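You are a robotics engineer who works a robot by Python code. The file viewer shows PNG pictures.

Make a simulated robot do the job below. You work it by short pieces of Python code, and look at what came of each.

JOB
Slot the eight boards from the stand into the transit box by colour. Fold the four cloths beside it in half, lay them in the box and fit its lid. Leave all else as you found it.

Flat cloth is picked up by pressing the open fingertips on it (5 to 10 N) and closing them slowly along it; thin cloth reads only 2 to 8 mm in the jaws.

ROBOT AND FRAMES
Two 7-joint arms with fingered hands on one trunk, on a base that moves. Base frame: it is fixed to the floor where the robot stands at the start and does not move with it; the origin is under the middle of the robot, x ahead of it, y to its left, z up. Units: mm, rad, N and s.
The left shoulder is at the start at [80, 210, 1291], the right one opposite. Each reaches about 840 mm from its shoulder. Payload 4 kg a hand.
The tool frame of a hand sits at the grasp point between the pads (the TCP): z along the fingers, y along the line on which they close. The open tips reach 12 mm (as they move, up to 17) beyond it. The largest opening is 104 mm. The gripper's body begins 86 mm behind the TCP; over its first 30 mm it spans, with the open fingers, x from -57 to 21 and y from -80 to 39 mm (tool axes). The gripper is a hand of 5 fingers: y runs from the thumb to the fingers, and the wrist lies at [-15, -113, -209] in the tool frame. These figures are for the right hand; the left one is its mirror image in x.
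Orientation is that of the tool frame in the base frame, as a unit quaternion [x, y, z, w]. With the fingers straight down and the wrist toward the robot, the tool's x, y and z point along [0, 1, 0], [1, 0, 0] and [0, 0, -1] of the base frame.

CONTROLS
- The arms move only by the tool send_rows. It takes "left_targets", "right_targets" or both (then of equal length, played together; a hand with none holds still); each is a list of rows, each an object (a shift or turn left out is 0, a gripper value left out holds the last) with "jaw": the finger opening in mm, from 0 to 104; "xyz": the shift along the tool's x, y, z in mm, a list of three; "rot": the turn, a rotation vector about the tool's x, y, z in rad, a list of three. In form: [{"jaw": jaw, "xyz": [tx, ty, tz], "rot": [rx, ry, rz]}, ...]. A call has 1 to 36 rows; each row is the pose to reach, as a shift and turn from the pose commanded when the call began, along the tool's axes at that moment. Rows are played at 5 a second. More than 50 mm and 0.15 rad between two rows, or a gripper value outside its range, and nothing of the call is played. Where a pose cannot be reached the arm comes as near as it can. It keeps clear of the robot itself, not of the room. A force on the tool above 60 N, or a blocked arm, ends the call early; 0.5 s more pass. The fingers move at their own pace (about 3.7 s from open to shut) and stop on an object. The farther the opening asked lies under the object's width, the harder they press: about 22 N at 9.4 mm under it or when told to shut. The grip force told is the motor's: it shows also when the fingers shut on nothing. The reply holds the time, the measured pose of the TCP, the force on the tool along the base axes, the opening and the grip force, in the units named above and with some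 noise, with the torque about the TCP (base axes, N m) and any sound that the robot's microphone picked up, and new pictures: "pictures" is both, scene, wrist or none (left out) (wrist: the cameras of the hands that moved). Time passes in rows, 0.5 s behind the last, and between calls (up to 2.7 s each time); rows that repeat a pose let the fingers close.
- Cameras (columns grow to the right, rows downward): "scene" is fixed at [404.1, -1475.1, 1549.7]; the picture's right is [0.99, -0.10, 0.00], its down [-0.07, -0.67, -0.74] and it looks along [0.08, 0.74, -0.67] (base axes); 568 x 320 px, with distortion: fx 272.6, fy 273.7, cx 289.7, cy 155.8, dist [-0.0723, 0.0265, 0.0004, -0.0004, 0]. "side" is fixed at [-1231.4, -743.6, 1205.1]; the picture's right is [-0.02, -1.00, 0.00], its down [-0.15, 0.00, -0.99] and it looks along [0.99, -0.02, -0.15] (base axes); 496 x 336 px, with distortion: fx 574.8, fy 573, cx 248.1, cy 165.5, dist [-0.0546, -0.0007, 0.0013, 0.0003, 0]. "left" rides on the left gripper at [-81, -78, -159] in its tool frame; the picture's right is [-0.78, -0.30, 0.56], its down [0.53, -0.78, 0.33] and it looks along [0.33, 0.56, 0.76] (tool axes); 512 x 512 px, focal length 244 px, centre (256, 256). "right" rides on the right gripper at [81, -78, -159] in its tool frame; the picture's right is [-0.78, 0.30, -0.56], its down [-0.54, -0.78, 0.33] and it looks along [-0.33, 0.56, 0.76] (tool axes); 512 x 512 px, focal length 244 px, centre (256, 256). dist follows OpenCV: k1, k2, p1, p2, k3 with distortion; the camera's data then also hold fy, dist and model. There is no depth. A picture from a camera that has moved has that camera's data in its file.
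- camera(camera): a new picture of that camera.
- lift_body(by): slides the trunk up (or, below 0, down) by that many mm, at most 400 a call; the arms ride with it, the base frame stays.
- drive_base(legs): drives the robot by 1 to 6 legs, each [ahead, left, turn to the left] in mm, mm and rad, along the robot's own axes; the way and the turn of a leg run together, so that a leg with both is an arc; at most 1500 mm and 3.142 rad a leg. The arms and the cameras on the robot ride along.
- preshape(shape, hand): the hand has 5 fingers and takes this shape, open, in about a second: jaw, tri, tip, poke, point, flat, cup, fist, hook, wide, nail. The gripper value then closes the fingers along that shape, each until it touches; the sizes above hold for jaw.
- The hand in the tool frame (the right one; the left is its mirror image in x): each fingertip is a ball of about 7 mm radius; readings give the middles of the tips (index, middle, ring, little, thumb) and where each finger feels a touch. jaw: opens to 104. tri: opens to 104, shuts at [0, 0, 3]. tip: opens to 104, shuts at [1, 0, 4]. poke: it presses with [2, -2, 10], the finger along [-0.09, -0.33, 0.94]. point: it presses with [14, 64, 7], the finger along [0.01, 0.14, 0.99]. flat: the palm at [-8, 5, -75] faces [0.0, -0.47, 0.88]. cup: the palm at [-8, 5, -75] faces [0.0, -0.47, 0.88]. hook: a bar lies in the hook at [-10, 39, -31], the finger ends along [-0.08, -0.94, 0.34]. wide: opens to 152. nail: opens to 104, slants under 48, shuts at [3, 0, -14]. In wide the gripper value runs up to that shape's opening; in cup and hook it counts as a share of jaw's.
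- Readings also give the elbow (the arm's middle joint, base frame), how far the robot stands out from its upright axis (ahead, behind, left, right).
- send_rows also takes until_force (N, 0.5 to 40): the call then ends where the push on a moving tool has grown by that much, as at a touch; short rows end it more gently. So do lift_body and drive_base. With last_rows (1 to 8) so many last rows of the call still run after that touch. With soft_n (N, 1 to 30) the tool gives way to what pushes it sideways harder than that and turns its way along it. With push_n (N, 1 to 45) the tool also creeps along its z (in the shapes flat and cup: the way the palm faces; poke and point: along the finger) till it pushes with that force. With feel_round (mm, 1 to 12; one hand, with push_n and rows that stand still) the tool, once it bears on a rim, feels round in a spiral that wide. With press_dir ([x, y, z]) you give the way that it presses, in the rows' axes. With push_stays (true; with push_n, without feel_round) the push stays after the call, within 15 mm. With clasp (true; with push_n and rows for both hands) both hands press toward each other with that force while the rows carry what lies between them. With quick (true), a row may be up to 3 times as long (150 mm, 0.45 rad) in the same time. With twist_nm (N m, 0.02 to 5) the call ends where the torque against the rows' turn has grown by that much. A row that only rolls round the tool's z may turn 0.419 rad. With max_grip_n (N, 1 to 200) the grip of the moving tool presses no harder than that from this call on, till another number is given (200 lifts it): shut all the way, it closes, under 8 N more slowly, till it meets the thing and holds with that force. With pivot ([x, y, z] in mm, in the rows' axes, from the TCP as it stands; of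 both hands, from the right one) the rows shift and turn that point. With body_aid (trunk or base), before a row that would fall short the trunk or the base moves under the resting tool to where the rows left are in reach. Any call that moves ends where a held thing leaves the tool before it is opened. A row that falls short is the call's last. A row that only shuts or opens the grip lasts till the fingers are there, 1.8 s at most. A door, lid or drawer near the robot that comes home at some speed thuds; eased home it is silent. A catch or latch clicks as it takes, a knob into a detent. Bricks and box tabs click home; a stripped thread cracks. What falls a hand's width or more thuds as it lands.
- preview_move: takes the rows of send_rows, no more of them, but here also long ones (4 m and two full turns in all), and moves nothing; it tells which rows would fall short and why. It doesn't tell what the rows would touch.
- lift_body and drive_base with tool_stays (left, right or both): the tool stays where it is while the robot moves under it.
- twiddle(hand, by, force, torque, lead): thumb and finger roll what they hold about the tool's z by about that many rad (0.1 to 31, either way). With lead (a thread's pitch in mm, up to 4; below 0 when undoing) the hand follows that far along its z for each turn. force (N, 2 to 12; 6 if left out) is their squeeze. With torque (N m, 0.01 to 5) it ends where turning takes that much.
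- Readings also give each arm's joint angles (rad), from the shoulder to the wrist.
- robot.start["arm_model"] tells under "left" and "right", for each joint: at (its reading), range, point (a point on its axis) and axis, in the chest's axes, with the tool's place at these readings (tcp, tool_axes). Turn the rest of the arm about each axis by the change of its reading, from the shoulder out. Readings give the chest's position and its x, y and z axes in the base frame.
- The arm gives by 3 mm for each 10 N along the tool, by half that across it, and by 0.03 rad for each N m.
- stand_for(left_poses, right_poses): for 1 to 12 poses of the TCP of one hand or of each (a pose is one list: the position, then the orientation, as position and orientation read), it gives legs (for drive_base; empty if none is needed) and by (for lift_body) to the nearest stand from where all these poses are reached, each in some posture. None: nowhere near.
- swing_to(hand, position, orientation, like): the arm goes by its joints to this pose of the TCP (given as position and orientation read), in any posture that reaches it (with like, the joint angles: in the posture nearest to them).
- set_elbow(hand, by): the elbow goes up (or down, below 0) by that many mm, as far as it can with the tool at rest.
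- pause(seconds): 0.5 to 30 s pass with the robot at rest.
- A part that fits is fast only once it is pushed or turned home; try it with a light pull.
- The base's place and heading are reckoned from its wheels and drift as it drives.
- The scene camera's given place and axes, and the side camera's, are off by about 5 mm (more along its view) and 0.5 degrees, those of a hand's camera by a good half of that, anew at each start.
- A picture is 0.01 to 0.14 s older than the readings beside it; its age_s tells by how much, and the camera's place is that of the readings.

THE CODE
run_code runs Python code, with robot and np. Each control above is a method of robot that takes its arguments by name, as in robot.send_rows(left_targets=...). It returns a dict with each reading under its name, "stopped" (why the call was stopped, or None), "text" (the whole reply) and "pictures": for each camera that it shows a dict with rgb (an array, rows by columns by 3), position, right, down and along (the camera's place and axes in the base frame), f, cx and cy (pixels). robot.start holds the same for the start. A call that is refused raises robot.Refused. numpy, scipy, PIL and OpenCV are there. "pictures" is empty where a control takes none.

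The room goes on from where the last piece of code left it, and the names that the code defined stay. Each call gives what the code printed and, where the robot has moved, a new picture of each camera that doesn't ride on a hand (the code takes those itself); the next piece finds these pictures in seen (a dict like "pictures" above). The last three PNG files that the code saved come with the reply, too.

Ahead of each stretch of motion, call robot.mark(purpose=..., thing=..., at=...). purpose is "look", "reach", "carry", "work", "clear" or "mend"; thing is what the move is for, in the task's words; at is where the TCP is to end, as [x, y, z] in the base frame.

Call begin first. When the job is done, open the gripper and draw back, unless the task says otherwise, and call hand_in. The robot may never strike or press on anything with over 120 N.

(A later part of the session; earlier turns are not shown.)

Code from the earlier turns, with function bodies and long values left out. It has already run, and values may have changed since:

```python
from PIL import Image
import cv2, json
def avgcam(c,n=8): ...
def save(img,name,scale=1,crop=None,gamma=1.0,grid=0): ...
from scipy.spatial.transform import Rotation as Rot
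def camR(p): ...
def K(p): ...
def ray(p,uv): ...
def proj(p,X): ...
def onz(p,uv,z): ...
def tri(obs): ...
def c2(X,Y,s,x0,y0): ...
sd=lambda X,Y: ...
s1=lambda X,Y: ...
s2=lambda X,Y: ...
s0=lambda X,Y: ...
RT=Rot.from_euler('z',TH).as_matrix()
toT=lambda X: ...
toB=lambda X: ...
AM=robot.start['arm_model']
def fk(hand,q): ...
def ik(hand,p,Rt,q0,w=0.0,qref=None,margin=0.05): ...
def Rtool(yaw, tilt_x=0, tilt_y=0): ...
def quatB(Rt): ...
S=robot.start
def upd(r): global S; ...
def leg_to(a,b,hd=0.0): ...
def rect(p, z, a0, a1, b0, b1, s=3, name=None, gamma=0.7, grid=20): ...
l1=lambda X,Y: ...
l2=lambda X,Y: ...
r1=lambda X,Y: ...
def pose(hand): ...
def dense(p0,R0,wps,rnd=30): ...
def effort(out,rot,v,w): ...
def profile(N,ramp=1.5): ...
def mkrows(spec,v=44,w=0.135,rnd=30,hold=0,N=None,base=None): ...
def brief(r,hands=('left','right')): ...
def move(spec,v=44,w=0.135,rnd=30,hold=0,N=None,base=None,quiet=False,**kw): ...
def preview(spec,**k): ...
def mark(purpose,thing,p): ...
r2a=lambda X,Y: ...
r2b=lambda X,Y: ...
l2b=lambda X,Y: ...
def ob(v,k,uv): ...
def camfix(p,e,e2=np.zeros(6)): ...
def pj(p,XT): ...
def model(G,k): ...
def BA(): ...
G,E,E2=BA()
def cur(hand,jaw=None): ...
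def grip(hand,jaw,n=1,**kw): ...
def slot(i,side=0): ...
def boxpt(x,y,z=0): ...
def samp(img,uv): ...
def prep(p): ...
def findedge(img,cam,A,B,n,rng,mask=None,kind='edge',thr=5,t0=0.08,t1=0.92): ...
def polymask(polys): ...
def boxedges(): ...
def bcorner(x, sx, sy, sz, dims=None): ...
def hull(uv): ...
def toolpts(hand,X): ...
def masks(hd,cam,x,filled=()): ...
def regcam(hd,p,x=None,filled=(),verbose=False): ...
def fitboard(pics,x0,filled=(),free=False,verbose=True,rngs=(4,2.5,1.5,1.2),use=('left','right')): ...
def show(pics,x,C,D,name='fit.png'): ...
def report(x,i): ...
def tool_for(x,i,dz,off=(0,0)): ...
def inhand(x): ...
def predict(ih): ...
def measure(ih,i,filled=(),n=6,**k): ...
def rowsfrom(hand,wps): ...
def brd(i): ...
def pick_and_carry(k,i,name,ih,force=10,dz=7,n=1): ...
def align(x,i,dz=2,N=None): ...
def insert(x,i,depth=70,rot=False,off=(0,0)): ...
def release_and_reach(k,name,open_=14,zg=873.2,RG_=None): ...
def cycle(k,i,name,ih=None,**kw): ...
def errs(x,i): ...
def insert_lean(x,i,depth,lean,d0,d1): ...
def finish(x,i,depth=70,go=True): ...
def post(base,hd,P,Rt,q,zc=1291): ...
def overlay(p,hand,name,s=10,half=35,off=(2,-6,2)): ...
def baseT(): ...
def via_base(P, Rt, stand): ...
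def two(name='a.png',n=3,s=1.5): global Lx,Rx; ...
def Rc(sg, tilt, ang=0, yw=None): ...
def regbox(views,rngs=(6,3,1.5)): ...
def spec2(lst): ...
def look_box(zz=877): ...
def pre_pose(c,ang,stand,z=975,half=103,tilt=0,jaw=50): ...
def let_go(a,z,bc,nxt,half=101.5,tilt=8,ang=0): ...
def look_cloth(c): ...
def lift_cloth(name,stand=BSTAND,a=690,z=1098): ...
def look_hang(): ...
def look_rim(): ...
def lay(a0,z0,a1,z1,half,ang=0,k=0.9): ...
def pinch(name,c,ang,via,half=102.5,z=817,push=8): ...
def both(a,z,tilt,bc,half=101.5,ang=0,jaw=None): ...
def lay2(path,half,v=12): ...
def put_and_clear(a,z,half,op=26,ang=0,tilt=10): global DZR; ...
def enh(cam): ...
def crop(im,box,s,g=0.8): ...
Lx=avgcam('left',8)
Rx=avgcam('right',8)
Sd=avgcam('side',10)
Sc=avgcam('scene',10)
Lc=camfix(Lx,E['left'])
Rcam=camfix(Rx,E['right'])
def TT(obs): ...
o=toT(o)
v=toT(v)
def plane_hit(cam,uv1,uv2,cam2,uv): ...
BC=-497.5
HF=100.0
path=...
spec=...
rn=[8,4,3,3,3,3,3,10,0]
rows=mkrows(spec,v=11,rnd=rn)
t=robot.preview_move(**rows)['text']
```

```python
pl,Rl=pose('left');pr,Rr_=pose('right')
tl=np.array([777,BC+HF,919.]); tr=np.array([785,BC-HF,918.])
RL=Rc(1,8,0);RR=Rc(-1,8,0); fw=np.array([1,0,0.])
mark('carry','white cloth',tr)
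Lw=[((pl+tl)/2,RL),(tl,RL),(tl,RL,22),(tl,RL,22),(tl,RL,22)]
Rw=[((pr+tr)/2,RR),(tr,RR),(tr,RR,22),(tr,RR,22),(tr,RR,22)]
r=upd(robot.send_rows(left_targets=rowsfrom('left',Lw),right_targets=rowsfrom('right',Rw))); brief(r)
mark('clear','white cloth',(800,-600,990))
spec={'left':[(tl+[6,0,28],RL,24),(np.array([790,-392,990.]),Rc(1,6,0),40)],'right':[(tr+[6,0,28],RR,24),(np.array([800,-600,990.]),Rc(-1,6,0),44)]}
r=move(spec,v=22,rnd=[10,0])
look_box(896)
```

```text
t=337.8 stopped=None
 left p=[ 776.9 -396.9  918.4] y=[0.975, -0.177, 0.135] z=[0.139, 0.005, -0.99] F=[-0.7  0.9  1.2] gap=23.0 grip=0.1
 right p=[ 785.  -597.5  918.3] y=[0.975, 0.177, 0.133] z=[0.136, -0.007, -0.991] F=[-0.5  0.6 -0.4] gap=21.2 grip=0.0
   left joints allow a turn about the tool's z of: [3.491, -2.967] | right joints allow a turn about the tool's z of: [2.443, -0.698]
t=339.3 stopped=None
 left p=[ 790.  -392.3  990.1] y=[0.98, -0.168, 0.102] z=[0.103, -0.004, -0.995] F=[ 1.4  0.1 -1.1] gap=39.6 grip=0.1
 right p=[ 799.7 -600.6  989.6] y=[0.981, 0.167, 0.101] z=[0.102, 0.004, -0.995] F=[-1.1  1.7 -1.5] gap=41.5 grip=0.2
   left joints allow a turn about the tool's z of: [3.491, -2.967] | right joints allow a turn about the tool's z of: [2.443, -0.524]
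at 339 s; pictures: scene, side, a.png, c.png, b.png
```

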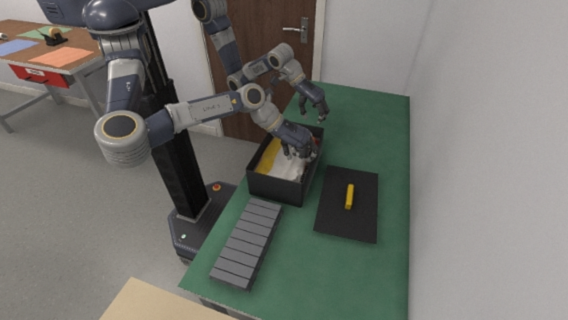

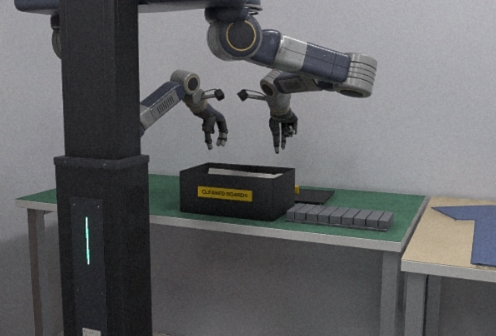

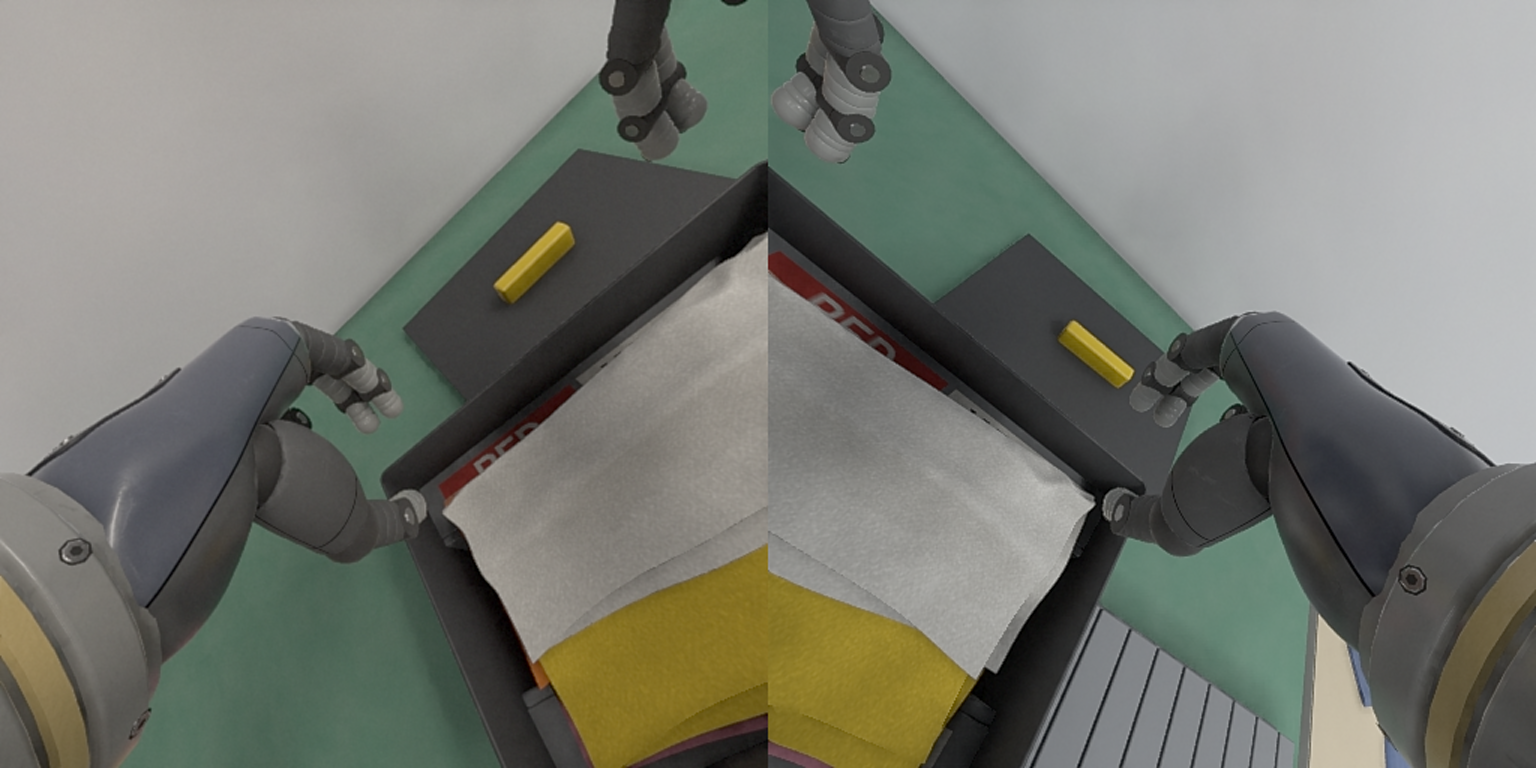

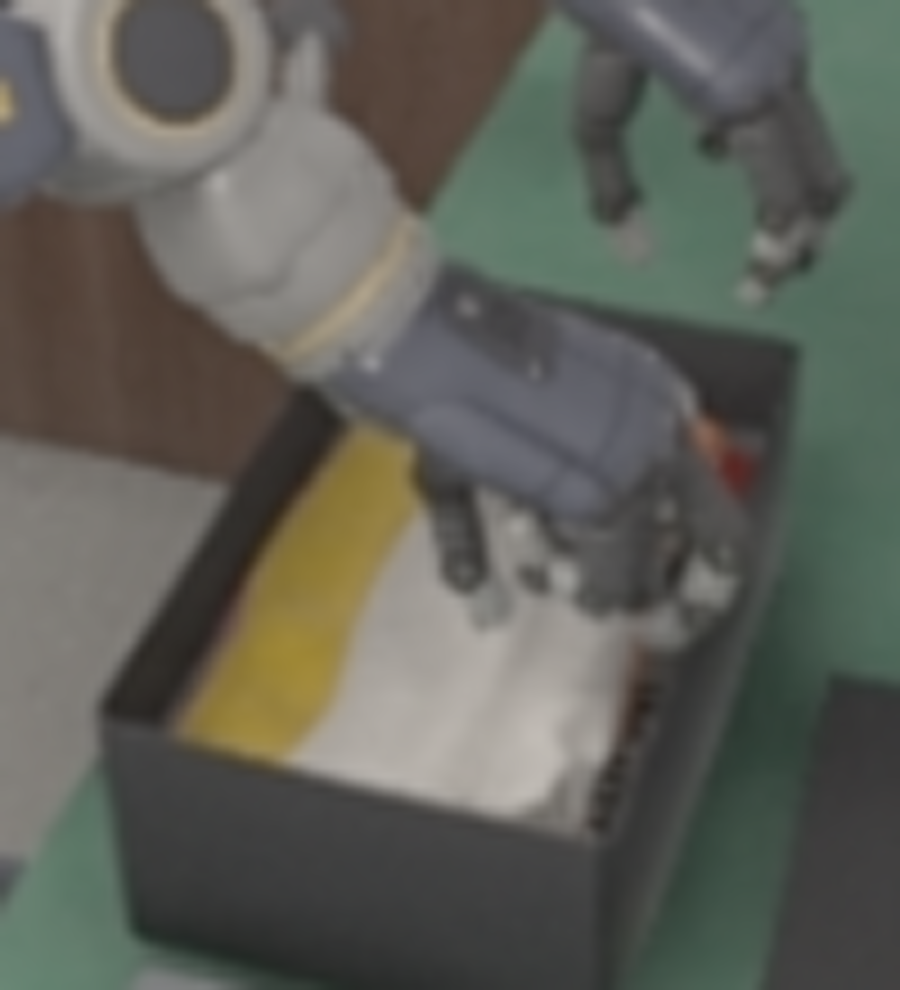

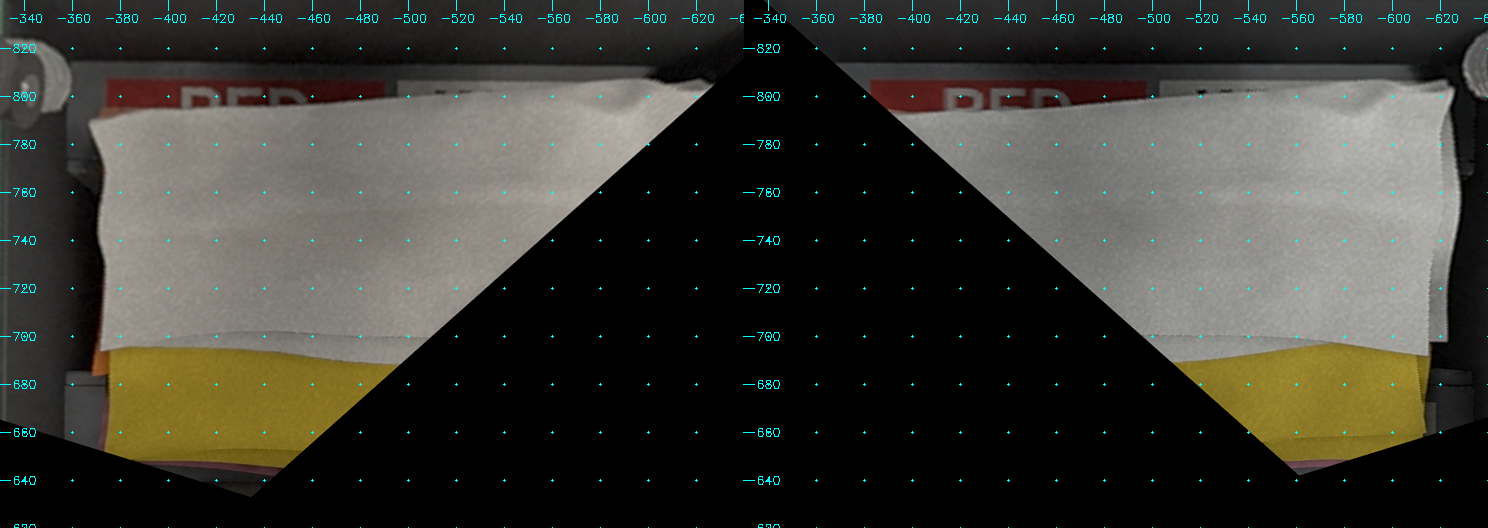

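```python
Lx=avgcam('left',12); Rx=avgcam('right',12); Sd=avgcam('side',16); Sc=avgcam('scene',16)
save(Sd['rgb'],'a.png',9,(172,150,342,230),0.6,10)
Lc=camfix(Lx,E['left']);Rcam=camfix(Rx,E['right'])
Image.fromarray(np.hstack([rect(Lc,927,610,860,-670,-320,2.3,None,0.5,20),rect(Rcam,927,610,860,-670,-320,2.3,None,0.5,20)])).save('b.png')
Image.fromarray(np.hstack([rect(Lc,812,850,1110,-740,-380,2.2,None,0.6,20),rect(Rcam,812,850,1110,-740,-380,2.2,None,0.6,20)])).save('c.png')
print(E); print(G)
V1=dict(L=Lc,R=Rcam,Sd=Sd,Sc=Sc)
```

```text
{'left': array([-1.17,  0.41,  1.17, -0.  , -0.  ,  0.  ]), 'right': array([ 2.32,  0.86,  1.97, -0.  ,  0.  ,  0.  ])}
{'a0': np.float64(732.9226662981608), 'b0': np.float64(-484.52293959321634), 'yaw': np.float64(0.004739896536917494), 'zt': np.float64(873.7483250026644), 'pitch': np.float64(33.018298772246325), 'hw': np.float64(50.67778317071633), 'li': np.float64(59.11218303508165), 'lo': np.float64(87.13075606439212), 'lg': np.float64(2.789111592340779), 'le': np.float64(129.2977043203378), 'bz': np.float64(877.8199563266255), 'bw': np.float64(99.63858778313647), 'ba': np.float64(716.9075555689059), 'bb': np.float64(-688.0547671934216), 'bp': np.float64(32.96915316300868), 'byaw': np.float64(0.007635995141181105)}
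at 339 s; pictures: a.png, b.png, c.png
```

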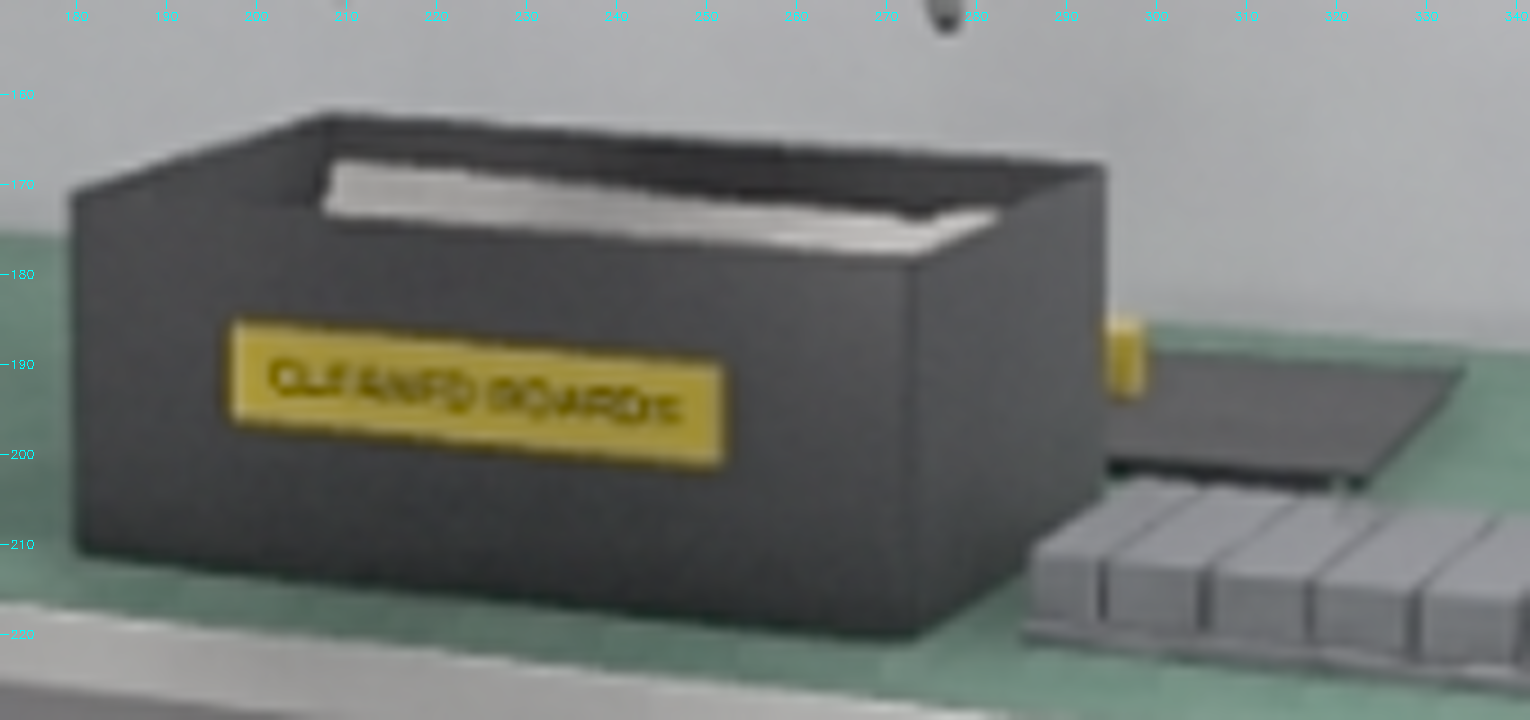

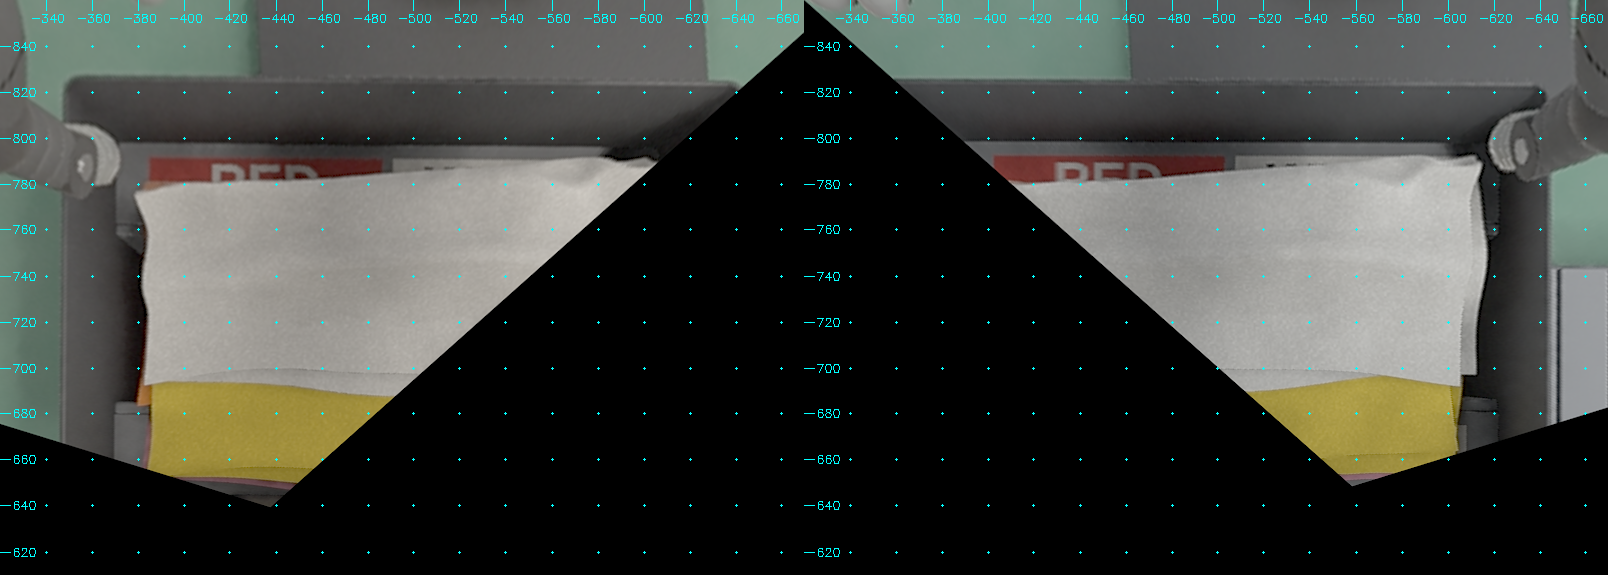

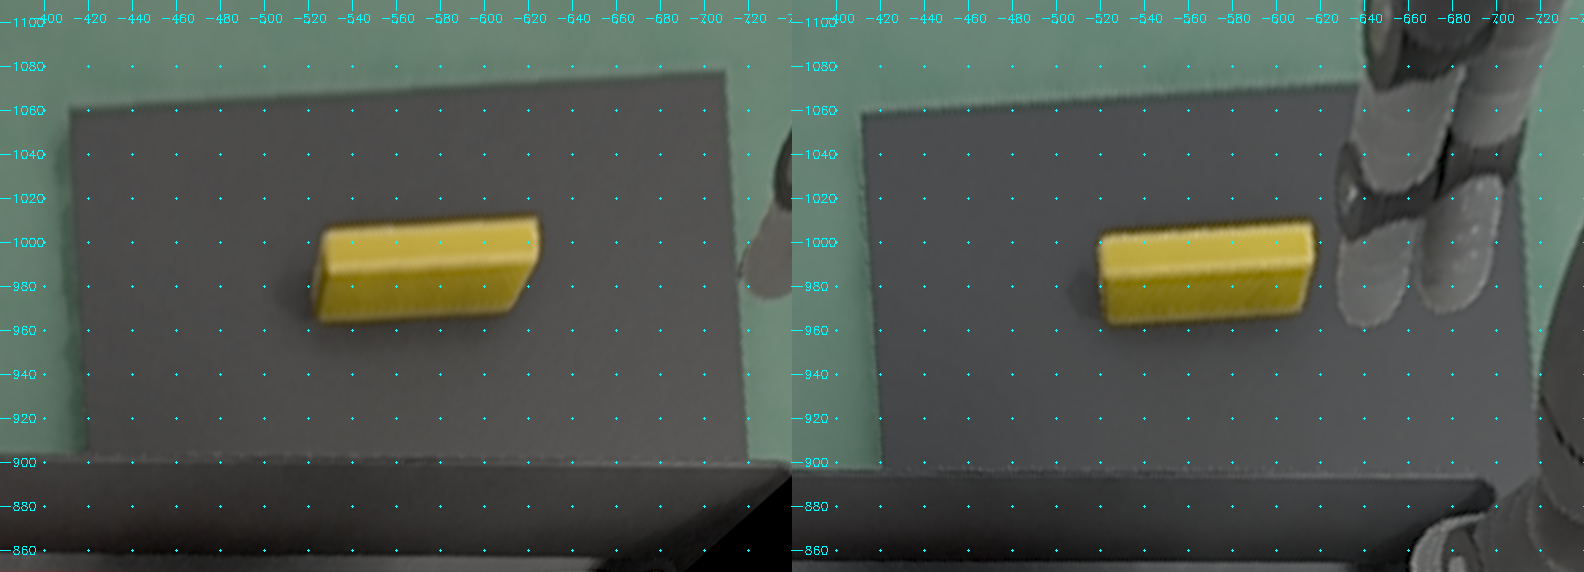

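```python
from scipy.optimize import least_squares
def poseB(p,R):
    Rz=Rot.from_euler('z',-24,degrees=True).as_matrix(); return list(toB(np.array(p,float)))+list(Rot.from_matrix(Rz@R).as_quat())
ps=[poseB((974,-566,823),Rtool(3)),poseB((974,-566,960),Rtool(3)),poseB((729.5,-495,965),Rtool(0)),poseB((729.5,-495,935),Rtool(0))]
print(robot.stand_for(right_poses=ps)['text'])
t=robot.preview_move(right_targets=rowsfrom('right',[((900,-580,960),Rtool(3),50),((974,-566,900),Rtool(3),50),((974,-566,823),Rtool(3),50)]))['text'];print(t)
print(baseT(),S['chest position'],S['right_joint angles'],toT(S['right_elbow']),toT(S['left_elbow']))
```

```text
legs: [[75.0, 0.0, 0.0]]
by: -100.0
every row is in reach
right fingertips at the last pose, as now bent (base frame): [[691.0, -915.0, 820.0], [685.0, -931.0, 820.0], [645.0, -934.0, 880.0], [640.0, -944.0, 886.0], [633.0, -903.0, 821.0]]
[ 254.8  -438.8    -0.29] [55.5, -511.6, 1289.8] [0.862, 1.285, -1.726, 1.773, 0.644, -0.998, 0.981] [ 505.51 -887.08 1208.  ] [ 440.01 -250.71 1008.  ]
at 339 s; pictures: scene, side
```

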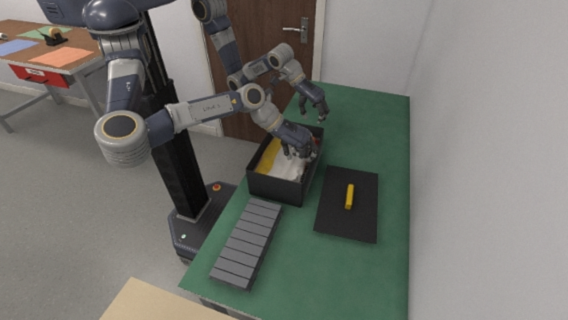

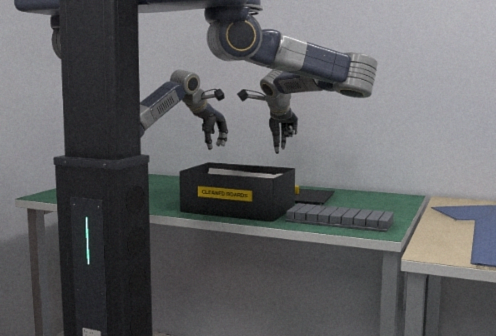

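```python
def chain(hand,wps,da=0,dz=0,q=None,n=6):
    q=np.array(S[hand+'_joint angles'] if q is None else q); Cx=np.array(S['chest axes']).T; c=np.array(S['chest position'])+toB(np.array([da,0,dz]))
    p0,R0=pose(hand); out=[]
    for p,R in wps:
        p=np.array(p,float); rv=Rot.from_matrix(R0.T@R).as_rotvec(); emax=0
        for f in np.linspace(0,1,n+1)[1:]:
            pp=p0+(p-p0)*f; RR_=R0@Rot.from_rotvec(rv*f).as_matrix()
            q,e=ik(hand,Cx.T@(toB(pp)-c),Cx.T@RT@RR_,q); emax=max(emax,e)
        _,_,P=fk(hand,q); out.append((q.round(2),round(emax,1),toT(Cx@P[3]+c).round(0),toT(Cx@P[5]+c).round(0))); p0,R0=p,R
    return out
wps=[((974,-566,900),Rtool(3)),((974,-566,823),Rtool(3)),((974,-566,965),Rtool(3)),((729.5,-495,965),Rtool(0)),((729.5,-495,938),Rtool(0))]
for da,dz in((0,0),(0,-60),(60,0)):
    print(da,dz)
    for o in chain('right',wps,da,dz): print('  ',*o)
```

```text
0 0
   [ 0.19  1.22 -1.56  0.61  1.   -0.72  0.59] 0.0 [ 608. -728. 1187.] [ 861. -587. 1109.]
   [ 0.01  1.1  -1.49  0.26  1.11 -0.52  0.4 ] 0.0 [ 602. -678. 1153.] [ 861. -587. 1032.]
   [ 0.25  1.33 -1.53  0.76  1.02 -0.85  0.61] 0.0 [ 611. -748. 1216.] [ 861. -587. 1174.]
   [ 0.5   1.2  -1.73  1.82  0.53 -1.4   1.43] 0.0 [ 571. -807. 1183.] [ 616. -510. 1174.]
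   [ 0.5   1.15 -1.79  1.78  0.47 -1.35  1.46] 0.0 [ 566. -806. 1172.] [ 616. -510. 1147.]
0 -60
   [ 0.25  1.32 -1.54  0.75  1.02 -0.84  0.61] 0.0 [ 611. -747. 1154.] [ 861. -587. 1109.]
   [ 0.16  1.19 -1.55  0.55  1.   -0.68  0.57] 0.0 [ 607. -721. 1119.] [ 861. -587. 1032.]
   [ 0.28  1.42 -1.5   0.83  1.07 -0.97  0.6 ] 0.0 [ 614. -757. 1185.] [ 861. -587. 1174.]
   [ 0.48  1.36 -1.64  1.88  0.71 -1.47  1.44] 0.0 [ 586. -809. 1170.] [ 616. -510. 1174.]
   [ 0.49  1.32 -1.7   1.86  0.65 -1.43  1.46] 0.0 [ 582. -809. 1157.] [ 616. -510. 1147.]
60 0
   [ 0.4   1.19 -1.65  1.02  0.79 -0.82  0.86] 0.0 [ 644. -782. 1181.] [ 862. -587. 1109.]
   [ 0.31  1.07 -1.68  0.8   0.73 -0.65  0.87] 0.0 [ 640. -755. 1147.] [ 862. -587. 1032.]
   [ 0.44  1.3  -1.6   1.13  0.87 -0.95  0.84] 0.0 [ 648. -796. 1211.] [ 861. -587. 1174.]
   [ 0.53  1.14 -1.8   2.01  0.44 -1.54  1.54] 0.0 [ 621. -811. 1167.] [ 616. -510. 1174.]
   [ 0.54  1.1  -1.87  1.96  0.37 -1.48  1.57] 0.0 [ 615. -811. 1158.] [ 616. -510. 1147.]
at 339 s; pictures: none, as the robot has not moved
```

```python
def camat(hand,p,R):
    # predicted camera for a TCP pose (table frame), from the present one
    c0=V1['L' if hand=='left' else 'R']; p0,R0=V1pose[hand]
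    Rd=RT@R@R0.T@RT.T; q=dict(c0); q['position']=toB(np.array(p,float))+Rd@(np.array(c0['position'])-toB(p0))
    for k in('right','down','along'): q[k]=Rd@np.array(c0[k])
    return q
V1pose={h:pose(h) for h in('left','right')}
rimC=np.array([[633,-347,927],[633,-643.5,927],[826,-347,927],[826,-643.5,927.]])
for p,yw,tx in[((700,-250,930),-60,0),((700,-260,940),-75,0),((700,-260,950),-90,0),((690,-265,950),-70,-10),((680,-270,960),-55,0),((720,-260,960),-70,0)]:
    R=Rtool(yw,tx); c=camat('left',p,R)
    print(p,yw,tx,'cam',toT(c['position']).round(0),pj(c,rimC).round(0).tolist())
    o=chain('left',[(np.array(p)+[0,0,70],R)],n=10); print('    ',*o[0])
print(S['left_joint angles'],AM['left']['range'])
```

```text
(700, -250, 930) -60 0 cam [ 592. -223. 1089.] [[351.0, 178.0], [353.0, -38.0], [185.0, 219.0], [226.0, 53.0]]
     [ 0.31  0.43 -0.03  1.8   0.69 -1.95 -0.96] 0.0 [ 439. -202. 1009.] [ 656. -144. 1209.]
(700, -260, 940) -75 0 cam [ 603. -206. 1099.] [[324.0, 188.0], [279.0, 28.0], [173.0, 258.0], [184.0, 109.0]]
     [ 0.54  0.56 -0.39  1.7   0.94 -1.96 -1.01] 0.0 [ 456. -154. 1025.] [ 685. -146. 1219.]
(700, -260, 950) -90 0 cam [ 620. -183. 1109.] [[299.0, 194.0], [228.0, 79.0], [167.0, 291.0], [153.0, 158.0]]
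     [ 0.67  0.71 -0.63  1.59  1.18 -1.96 -1.13] 0.0 [ 475. -111. 1052.] [ 715. -146. 1229.]
(690, -265, 950) -70 -10 cam [ 579. -195. 1093.] [[333.0, 214.0], [316.0, 68.0], [191.0, 265.0], [225.0, 135.0]]
     [ 0.45  0.44 -0.12  1.78  0.97 -1.96 -1.04] 0.0 [ 435. -185. 1010.] [ 653. -121. 1206.]
(680, -270, 960) -55 0 cam [ 570. -253. 1119.] [[343.0, 226.0], [370.0, -2.0], [195.0, 236.0], [243.0, 70.0]]
     [ 0.41  0.43 -0.22  1.96  0.74 -1.96 -0.72] 0.0 [ 435. -188. 1009.] [ 627. -168. 1239.]
(720, -260, 960) -70 0 cam [ 619. -215. 1119.] [[364.0, 194.0], [321.0, 17.0], [201.0, 250.0], [215.0, 97.0]]
     [ 0.47  0.62 -0.3   1.68  0.9  -1.96 -0.93] 0.0 [ 476. -158. 1034.] [ 695. -148. 1239.]
[-0.188, 0.421, -0.216, 1.735, -0.098, -1.419, 0.23] [[-1.8675, 1.8675], [-1.15192, 2.16421], [-2.56563, 2.56563], [0.03491, 2.56563], [-2.86234, 2.86234], [-2.00713, 2.00713], [-3.00197, 3.00197]]
at 339 s; pictures: none, as the robot has not moved
```

```python
def rectC(c,yaw,La,Lb,z,roll=0,pitch=0):
    # corners NL, NR, FR, FL
    R=Rot.from_euler('zxy',[yaw,roll,pitch],degrees=True).as_matrix()
    return np.array([c[0],c[1],z])+np.array([[-La/2,Lb/2,0],[-La/2,-Lb/2,0],[La/2,-Lb/2,0],[La/2,Lb/2,0]])@R.T
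def show(cam,segs,pts,name,crop=(0,0,512,512),s=2.5,g=0.55):
    a=np.clip(np.asarray(cam['rgb'],float),0,255); a=255*(a/255)**g; x0,y0,x1,y1=crop
    a=cv2.resize(a[y0:y1,x0:x1].astype(np.float32),None,fx=s,fy=s,interpolation=cv2.INTER_CUBIC).clip(0,255).astype(np.uint8).copy()
    f=lambda u:(int(round((u[0]-x0+.5)*s-.5)),int(round((u[1]-y0+.5)*s-.5)))
    for A,B in segs:
        for u in pj(cam,np.linspace(A,B,25)): cv2.circle(a,f(u),1,(0,255,255),-1)
    for u in pts: cv2.circle(a,f(u),1,(255,0,0),-1)
    if name: Image.fromarray(a).save(name)
    return a
def linedist(cam,A,B,uv):
    a,b=pj(cam,np.array([A+(B-A)*0.3,A+(B-A)*0.7])); d=(b-a)/np.linalg.norm(b-a); return (np.array(uv)-a)@np.array([-d[1],d[0]])
B0=rectC((729.5,-495.2),-0.1,193,296.5,927); L0=rectC((973,-564.5),3.2,194,298,812)
PL,PR=prep(V1['L']),prep(V1['R'])
obs=[]
def grab(key,img,cam,C,i,j,t0,t1,n=25,rng=2.5,thr=4):
    o=findedge(img,cam,C[i],C[j],n,rng,None,'edge',thr,t0,t1); return (key,cam,i,j,np.array([x[1] for x in o]))
obsB=[grab('B',PL,V1['L'],B0,3,2,0.04,0.25),grab('B',PL,V1['L'],B0,0,3,0.25,0.78),grab('B',PR,V1['R'],B0,3,2,0.08,0.36),grab('B',PR,V1['R'],B0,1,2,0.25,0.78),grab('B',PR,V1['R'],B0,3,2,0.42,0.93),grab('B',PL,V1['L'],B0,3,2,0.3,0.93)]
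obsL=[grab('L',PL,V1['L'],L0,3,2,0.05,0.95),grab('L',PL,V1['L'],L0,0,3,0.25,0.95),grab('L',PL,V1['L'],L0,1,2,0.2,0.95),grab('L',PR,V1['R'],L0,3,2,0.05,0.68),grab('L',PR,V1['R'],L0,0,3,0.2,0.95)]
def fitrect(obs,x0,free,prior=None):
    x0=np.array(x0,float)
    def full(v): x=x0.copy(); x[free]=v; return x
    def f(v):
        x=full(v); C=rectC(x[:2],*x[2:]); return np.concatenate([linedist(o[1],C[o[2]],C[o[3]],o[4]) for o in obs if len(o[4])])
    s=least_squares(f,x0[free],loss='soft_l1',f_scale=0.3); x=full(s.x); C=rectC(x[:2],*x[2:])
    print(x.round(2),[ (len(o[4]),round(float(np.mean(linedist(o[1],C[o[2]],C[o[3]],o[4]))),2),round(float(np.std(linedist(o[1],C[o[2]],C[o[3]],o[4]))),2)) for o in obs if len(o[4])]); return x,C
xb,CB=fitrect(obsB,[729.5,-495.2,-0.1,193,296.5,927],[0,1,2,4])
xl,CL=fitrect(obsL,[973,-564.5,3.2,194,298,812],[0,1,2,4])
fitrect(obsL,[973,-564.5,3.2,194,298,812],[0,1,2,4,5])
sg=lambda C:[(C[i],C[(i+1)%4]) for i in range(4)]
show(V1['L'],sg(CB)+sg(CL),np.vstack([o[4] for o in obsB+obsL if o[1] is V1['L']]),'a.png',(230,80,512,512),2.6)
show(V1['R'],sg(CB)+sg(CL),np.vstack([o[4] for o in obsB+obsL if o[1] is V1['R']]),'b.png',(0,80,300,512),2.6);
```

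```text
[ 728.33 -496.61   -0.56  193.    297.74  927.  ] [(25, -0.27, 0.07), (25, -0.24, 0.7), (25, 0.11, 0.13), (25, -0.35, 0.86), (24, 0.55, 0.76), (20, 0.34, 0.92)]
[ 971.   -566.42    3.49  194.    297.68  812.  ] [(25, 0.07, 0.1), (16, -1.44, 1.52), (25, 0.05, 0.33), (25, -0.07, 0.06), (25, 0.14, 0.1)]
[ 979.31 -567.9     3.45  194.    305.77  804.8 ] [(25, 0.05, 0.08), (16, -0.6, 1.51), (25, 0.05, 0.33), (25, -0.06, 0.06), (25, -0.01, 0.1)]
at 339 s; pictures: a.png, b.png
```

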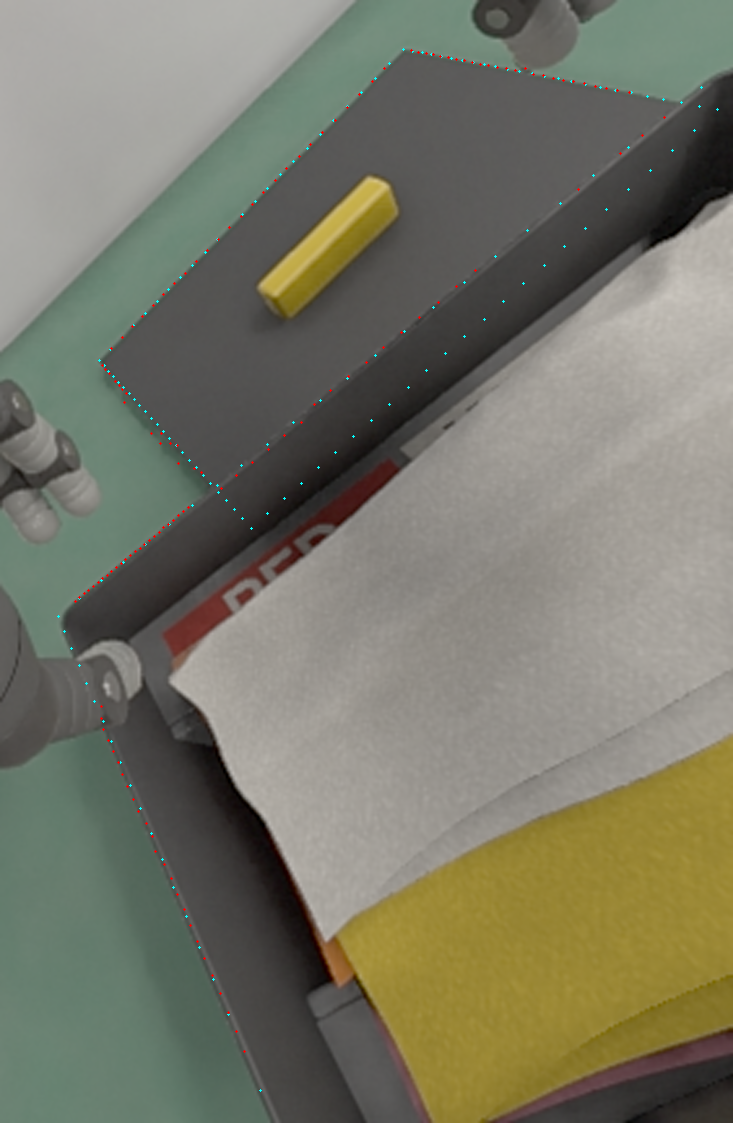

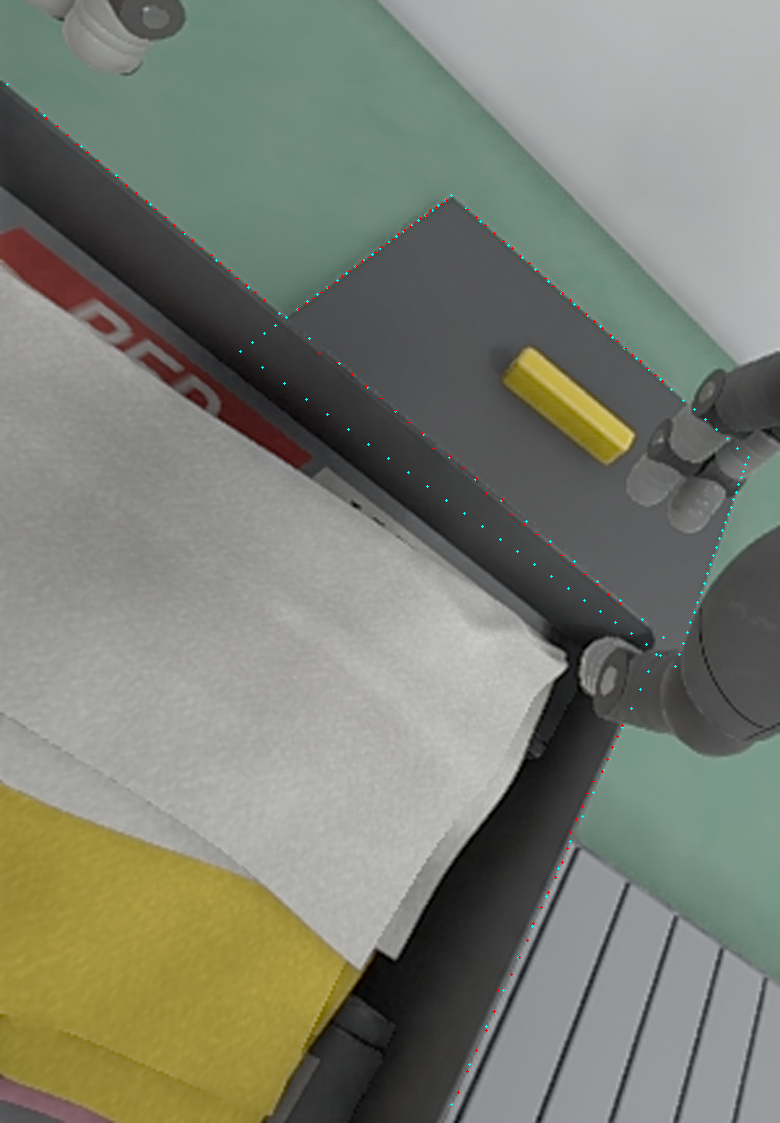

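```python
spec={'left':[(np.array([715,-268,1015.]),Rtool(-70,-15),40)],'right':[(np.array([880,-585,990.]),Rtool(7,-3),50),(np.array([972,-566,965.]),Rtool(3.4),50)]}
t=robot.preview_move(**mkrows(spec,v=36,rnd=[40,0]))['text']; print(t)
if t.startswith('every'):
    mark('reach','lid',(972,-566,895))
    r=move(spec,v=36,rnd=[40,0])
    if not r['stopped']:
        r=upd(robot.lift_body(by=-70)); brief(r); print(toT(S['left_elbow']),toT(S['right_elbow']),S['right_joint angles'],S['left_joint angles'])
    two(n=10)
```

```text
every row is in reach
left fingertips at the last pose, as now bent (base frame): [[534.0, -562.0, 1019.0], [552.0, -563.0, 1019.0], [571.0, -517.0, 1067.0], [582.0, -515.0, 1073.0], [546.0, -509.0, 1005.0]]
right fingertips at the last pose, as now bent (base frame): [[689.0, -913.0, 962.0], [683.0, -929.0, 962.0], [643.0, -932.0, 1022.0], [638.0, -942.0, 1028.0], [631.0, -901.0, 963.0]]
t=341.6 stopped=None
 left p=[ 714.8 -266.3 1015.8] y=[0.331, -0.908, 0.256] z=[0.09, -0.239, -0.967] F=[ 0.1  1.1 -0.1] gap=39.8 grip=0.1
 right p=[ 972.6 -565.   965.8] y=[0.998, 0.063, 0.005] z=[0.006, -0.006, -1.0] F=[-1.   0.2  0.2] gap=47.4 grip=0.1
   left joints allow a turn about the tool's z of: [2.443, -2.269] | right joints allow a turn about the tool's z of: [1.047, -0.873]
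t=343.0 stopped=None
 left p=[ 715.6 -267.   946.3] y=[0.331, -0.908, 0.258] z=[0.089, -0.242, -0.966] F=[-0.7  1.2  0.5] gap=39.8 grip=0.1
 right p=[ 972.6 -564.8  896.4] y=[0.998, 0.063, 0.007] z=[0.007, -0.004, -1.0] F=[-0.9  1.3 -0.4] gap=47.4 grip=0.1
[ 443.43 -194.45  943.  ] [ 610.01 -752.99 1152.  ] [0.271, 1.339, -1.569, 0.794, 1.021, -0.846, 0.637] [0.367, 0.456, 0.0, 1.684, 0.99, -1.913, -1.115]
at 343 s; pictures: scene, side, a.png
```

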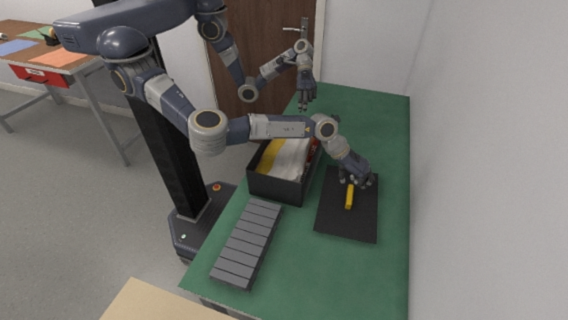

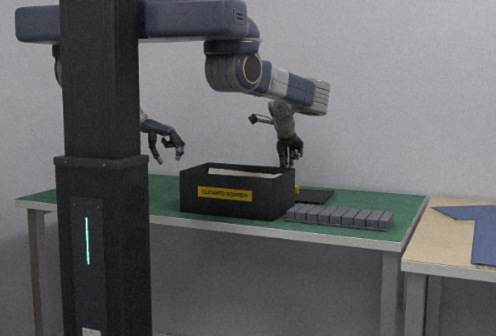

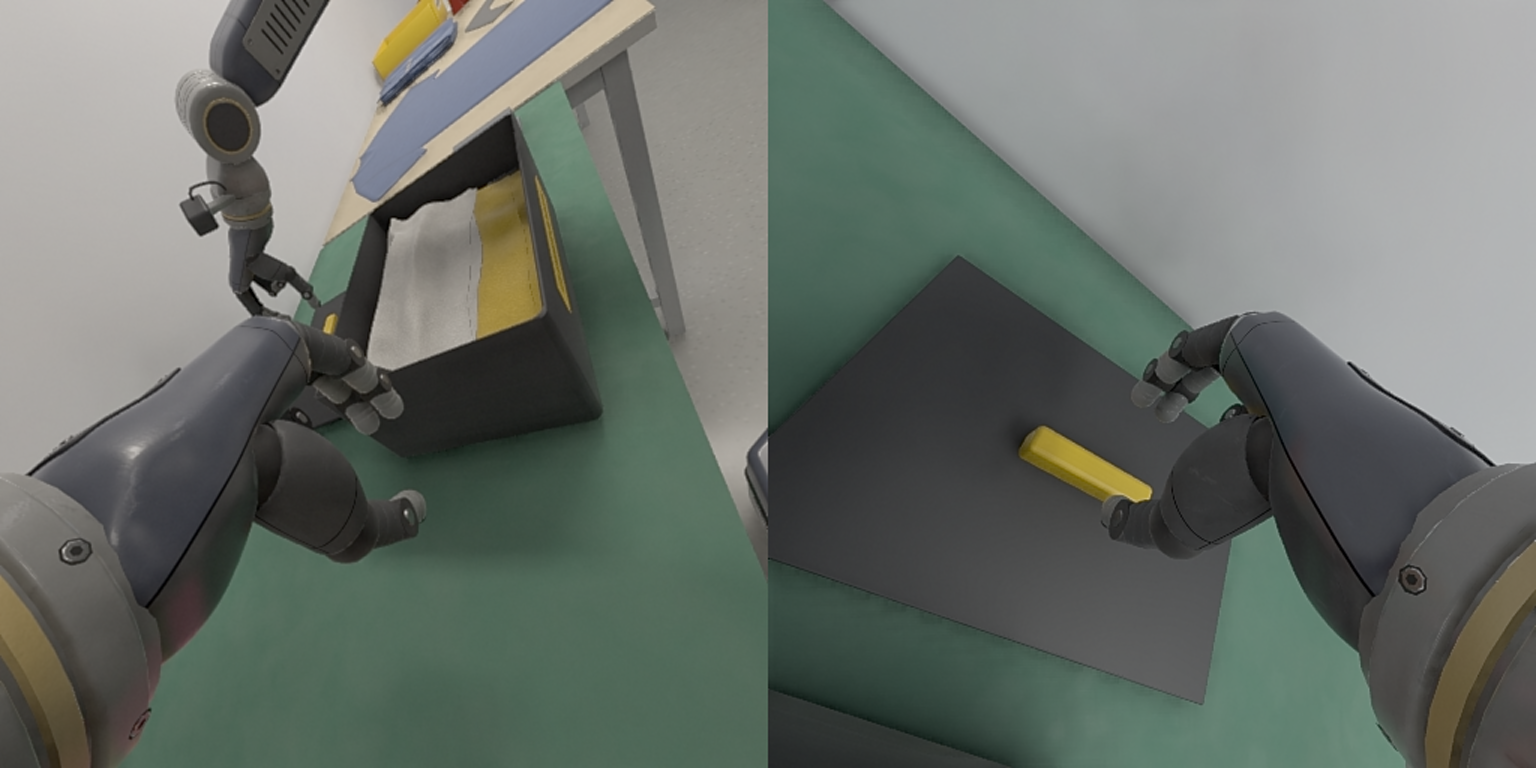

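```python
V2=dict(L=camfix(Lx,E['left']),R=camfix(Rx,E['right']),Sd=avgcam('side',16),Sc=avgcam('scene',16)); V2pose={h:pose(h) for h in('left','right')}
P2L,P2R=prep(V2['L']),prep(V2['R'])
o2=[grab('L',P2R,V2['R'],CL,0,1,0.03,0.97,40,3),grab('L',P2R,V2['R'],CL,1,2,0.03,0.38,20,3),grab('L',P2R,V2['R'],CL,3,2,0.03,0.42,20,3),grab('L',P2R,V2['R'],CL,0,3,0.3,0.97,25,3)]
o1=[obsL[0],obsL[2],obsL[3],obsL[4]]
print('V2 only z fixed');fitrect(o2,xl,[0,1,2,3,4])
print('all');xl2,CL2=fitrect(o1+o2,xl,[0,1,2,3,4,5])
Image.fromarray(np.hstack([rect(V2['R'],xl2[5],860,1085,-730,-400,2.4,None,0.6,20),rect(V2['R'],835,930,1010,-630,-500,6.75,None,0.6,10)[:540]])).save('b.png')
show(V2['R'],sg(CL2),np.vstack([o[4] for o in o2]),'a.png',(0,150,330,490),3.2)
show(V2['L'],sg(CB),[],'c.png',(220,50,420,320),4);
```

```text
V2 only z fixed
[ 971.86 -567.1     3.56  194.57  298.    812.  ] [(36, -0.21, 0.56), (20, -0.0, 0.15), (20, -0.0, 0.05), (25, 0.08, 0.46)]
all
[ 972.44 -567.36    3.56  195.99  299.86  810.12] [(25, 0.15, 0.13), (25, -0.26, 0.33), (25, -0.01, 0.05), (25, -0.2, 0.08), (36, -0.21, 0.56), (20, 0.37, 0.16), (20, -0.07, 0.05), (25, 0.21, 0.46)]
at 343 s; pictures: b.png, a.png, c.png
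```

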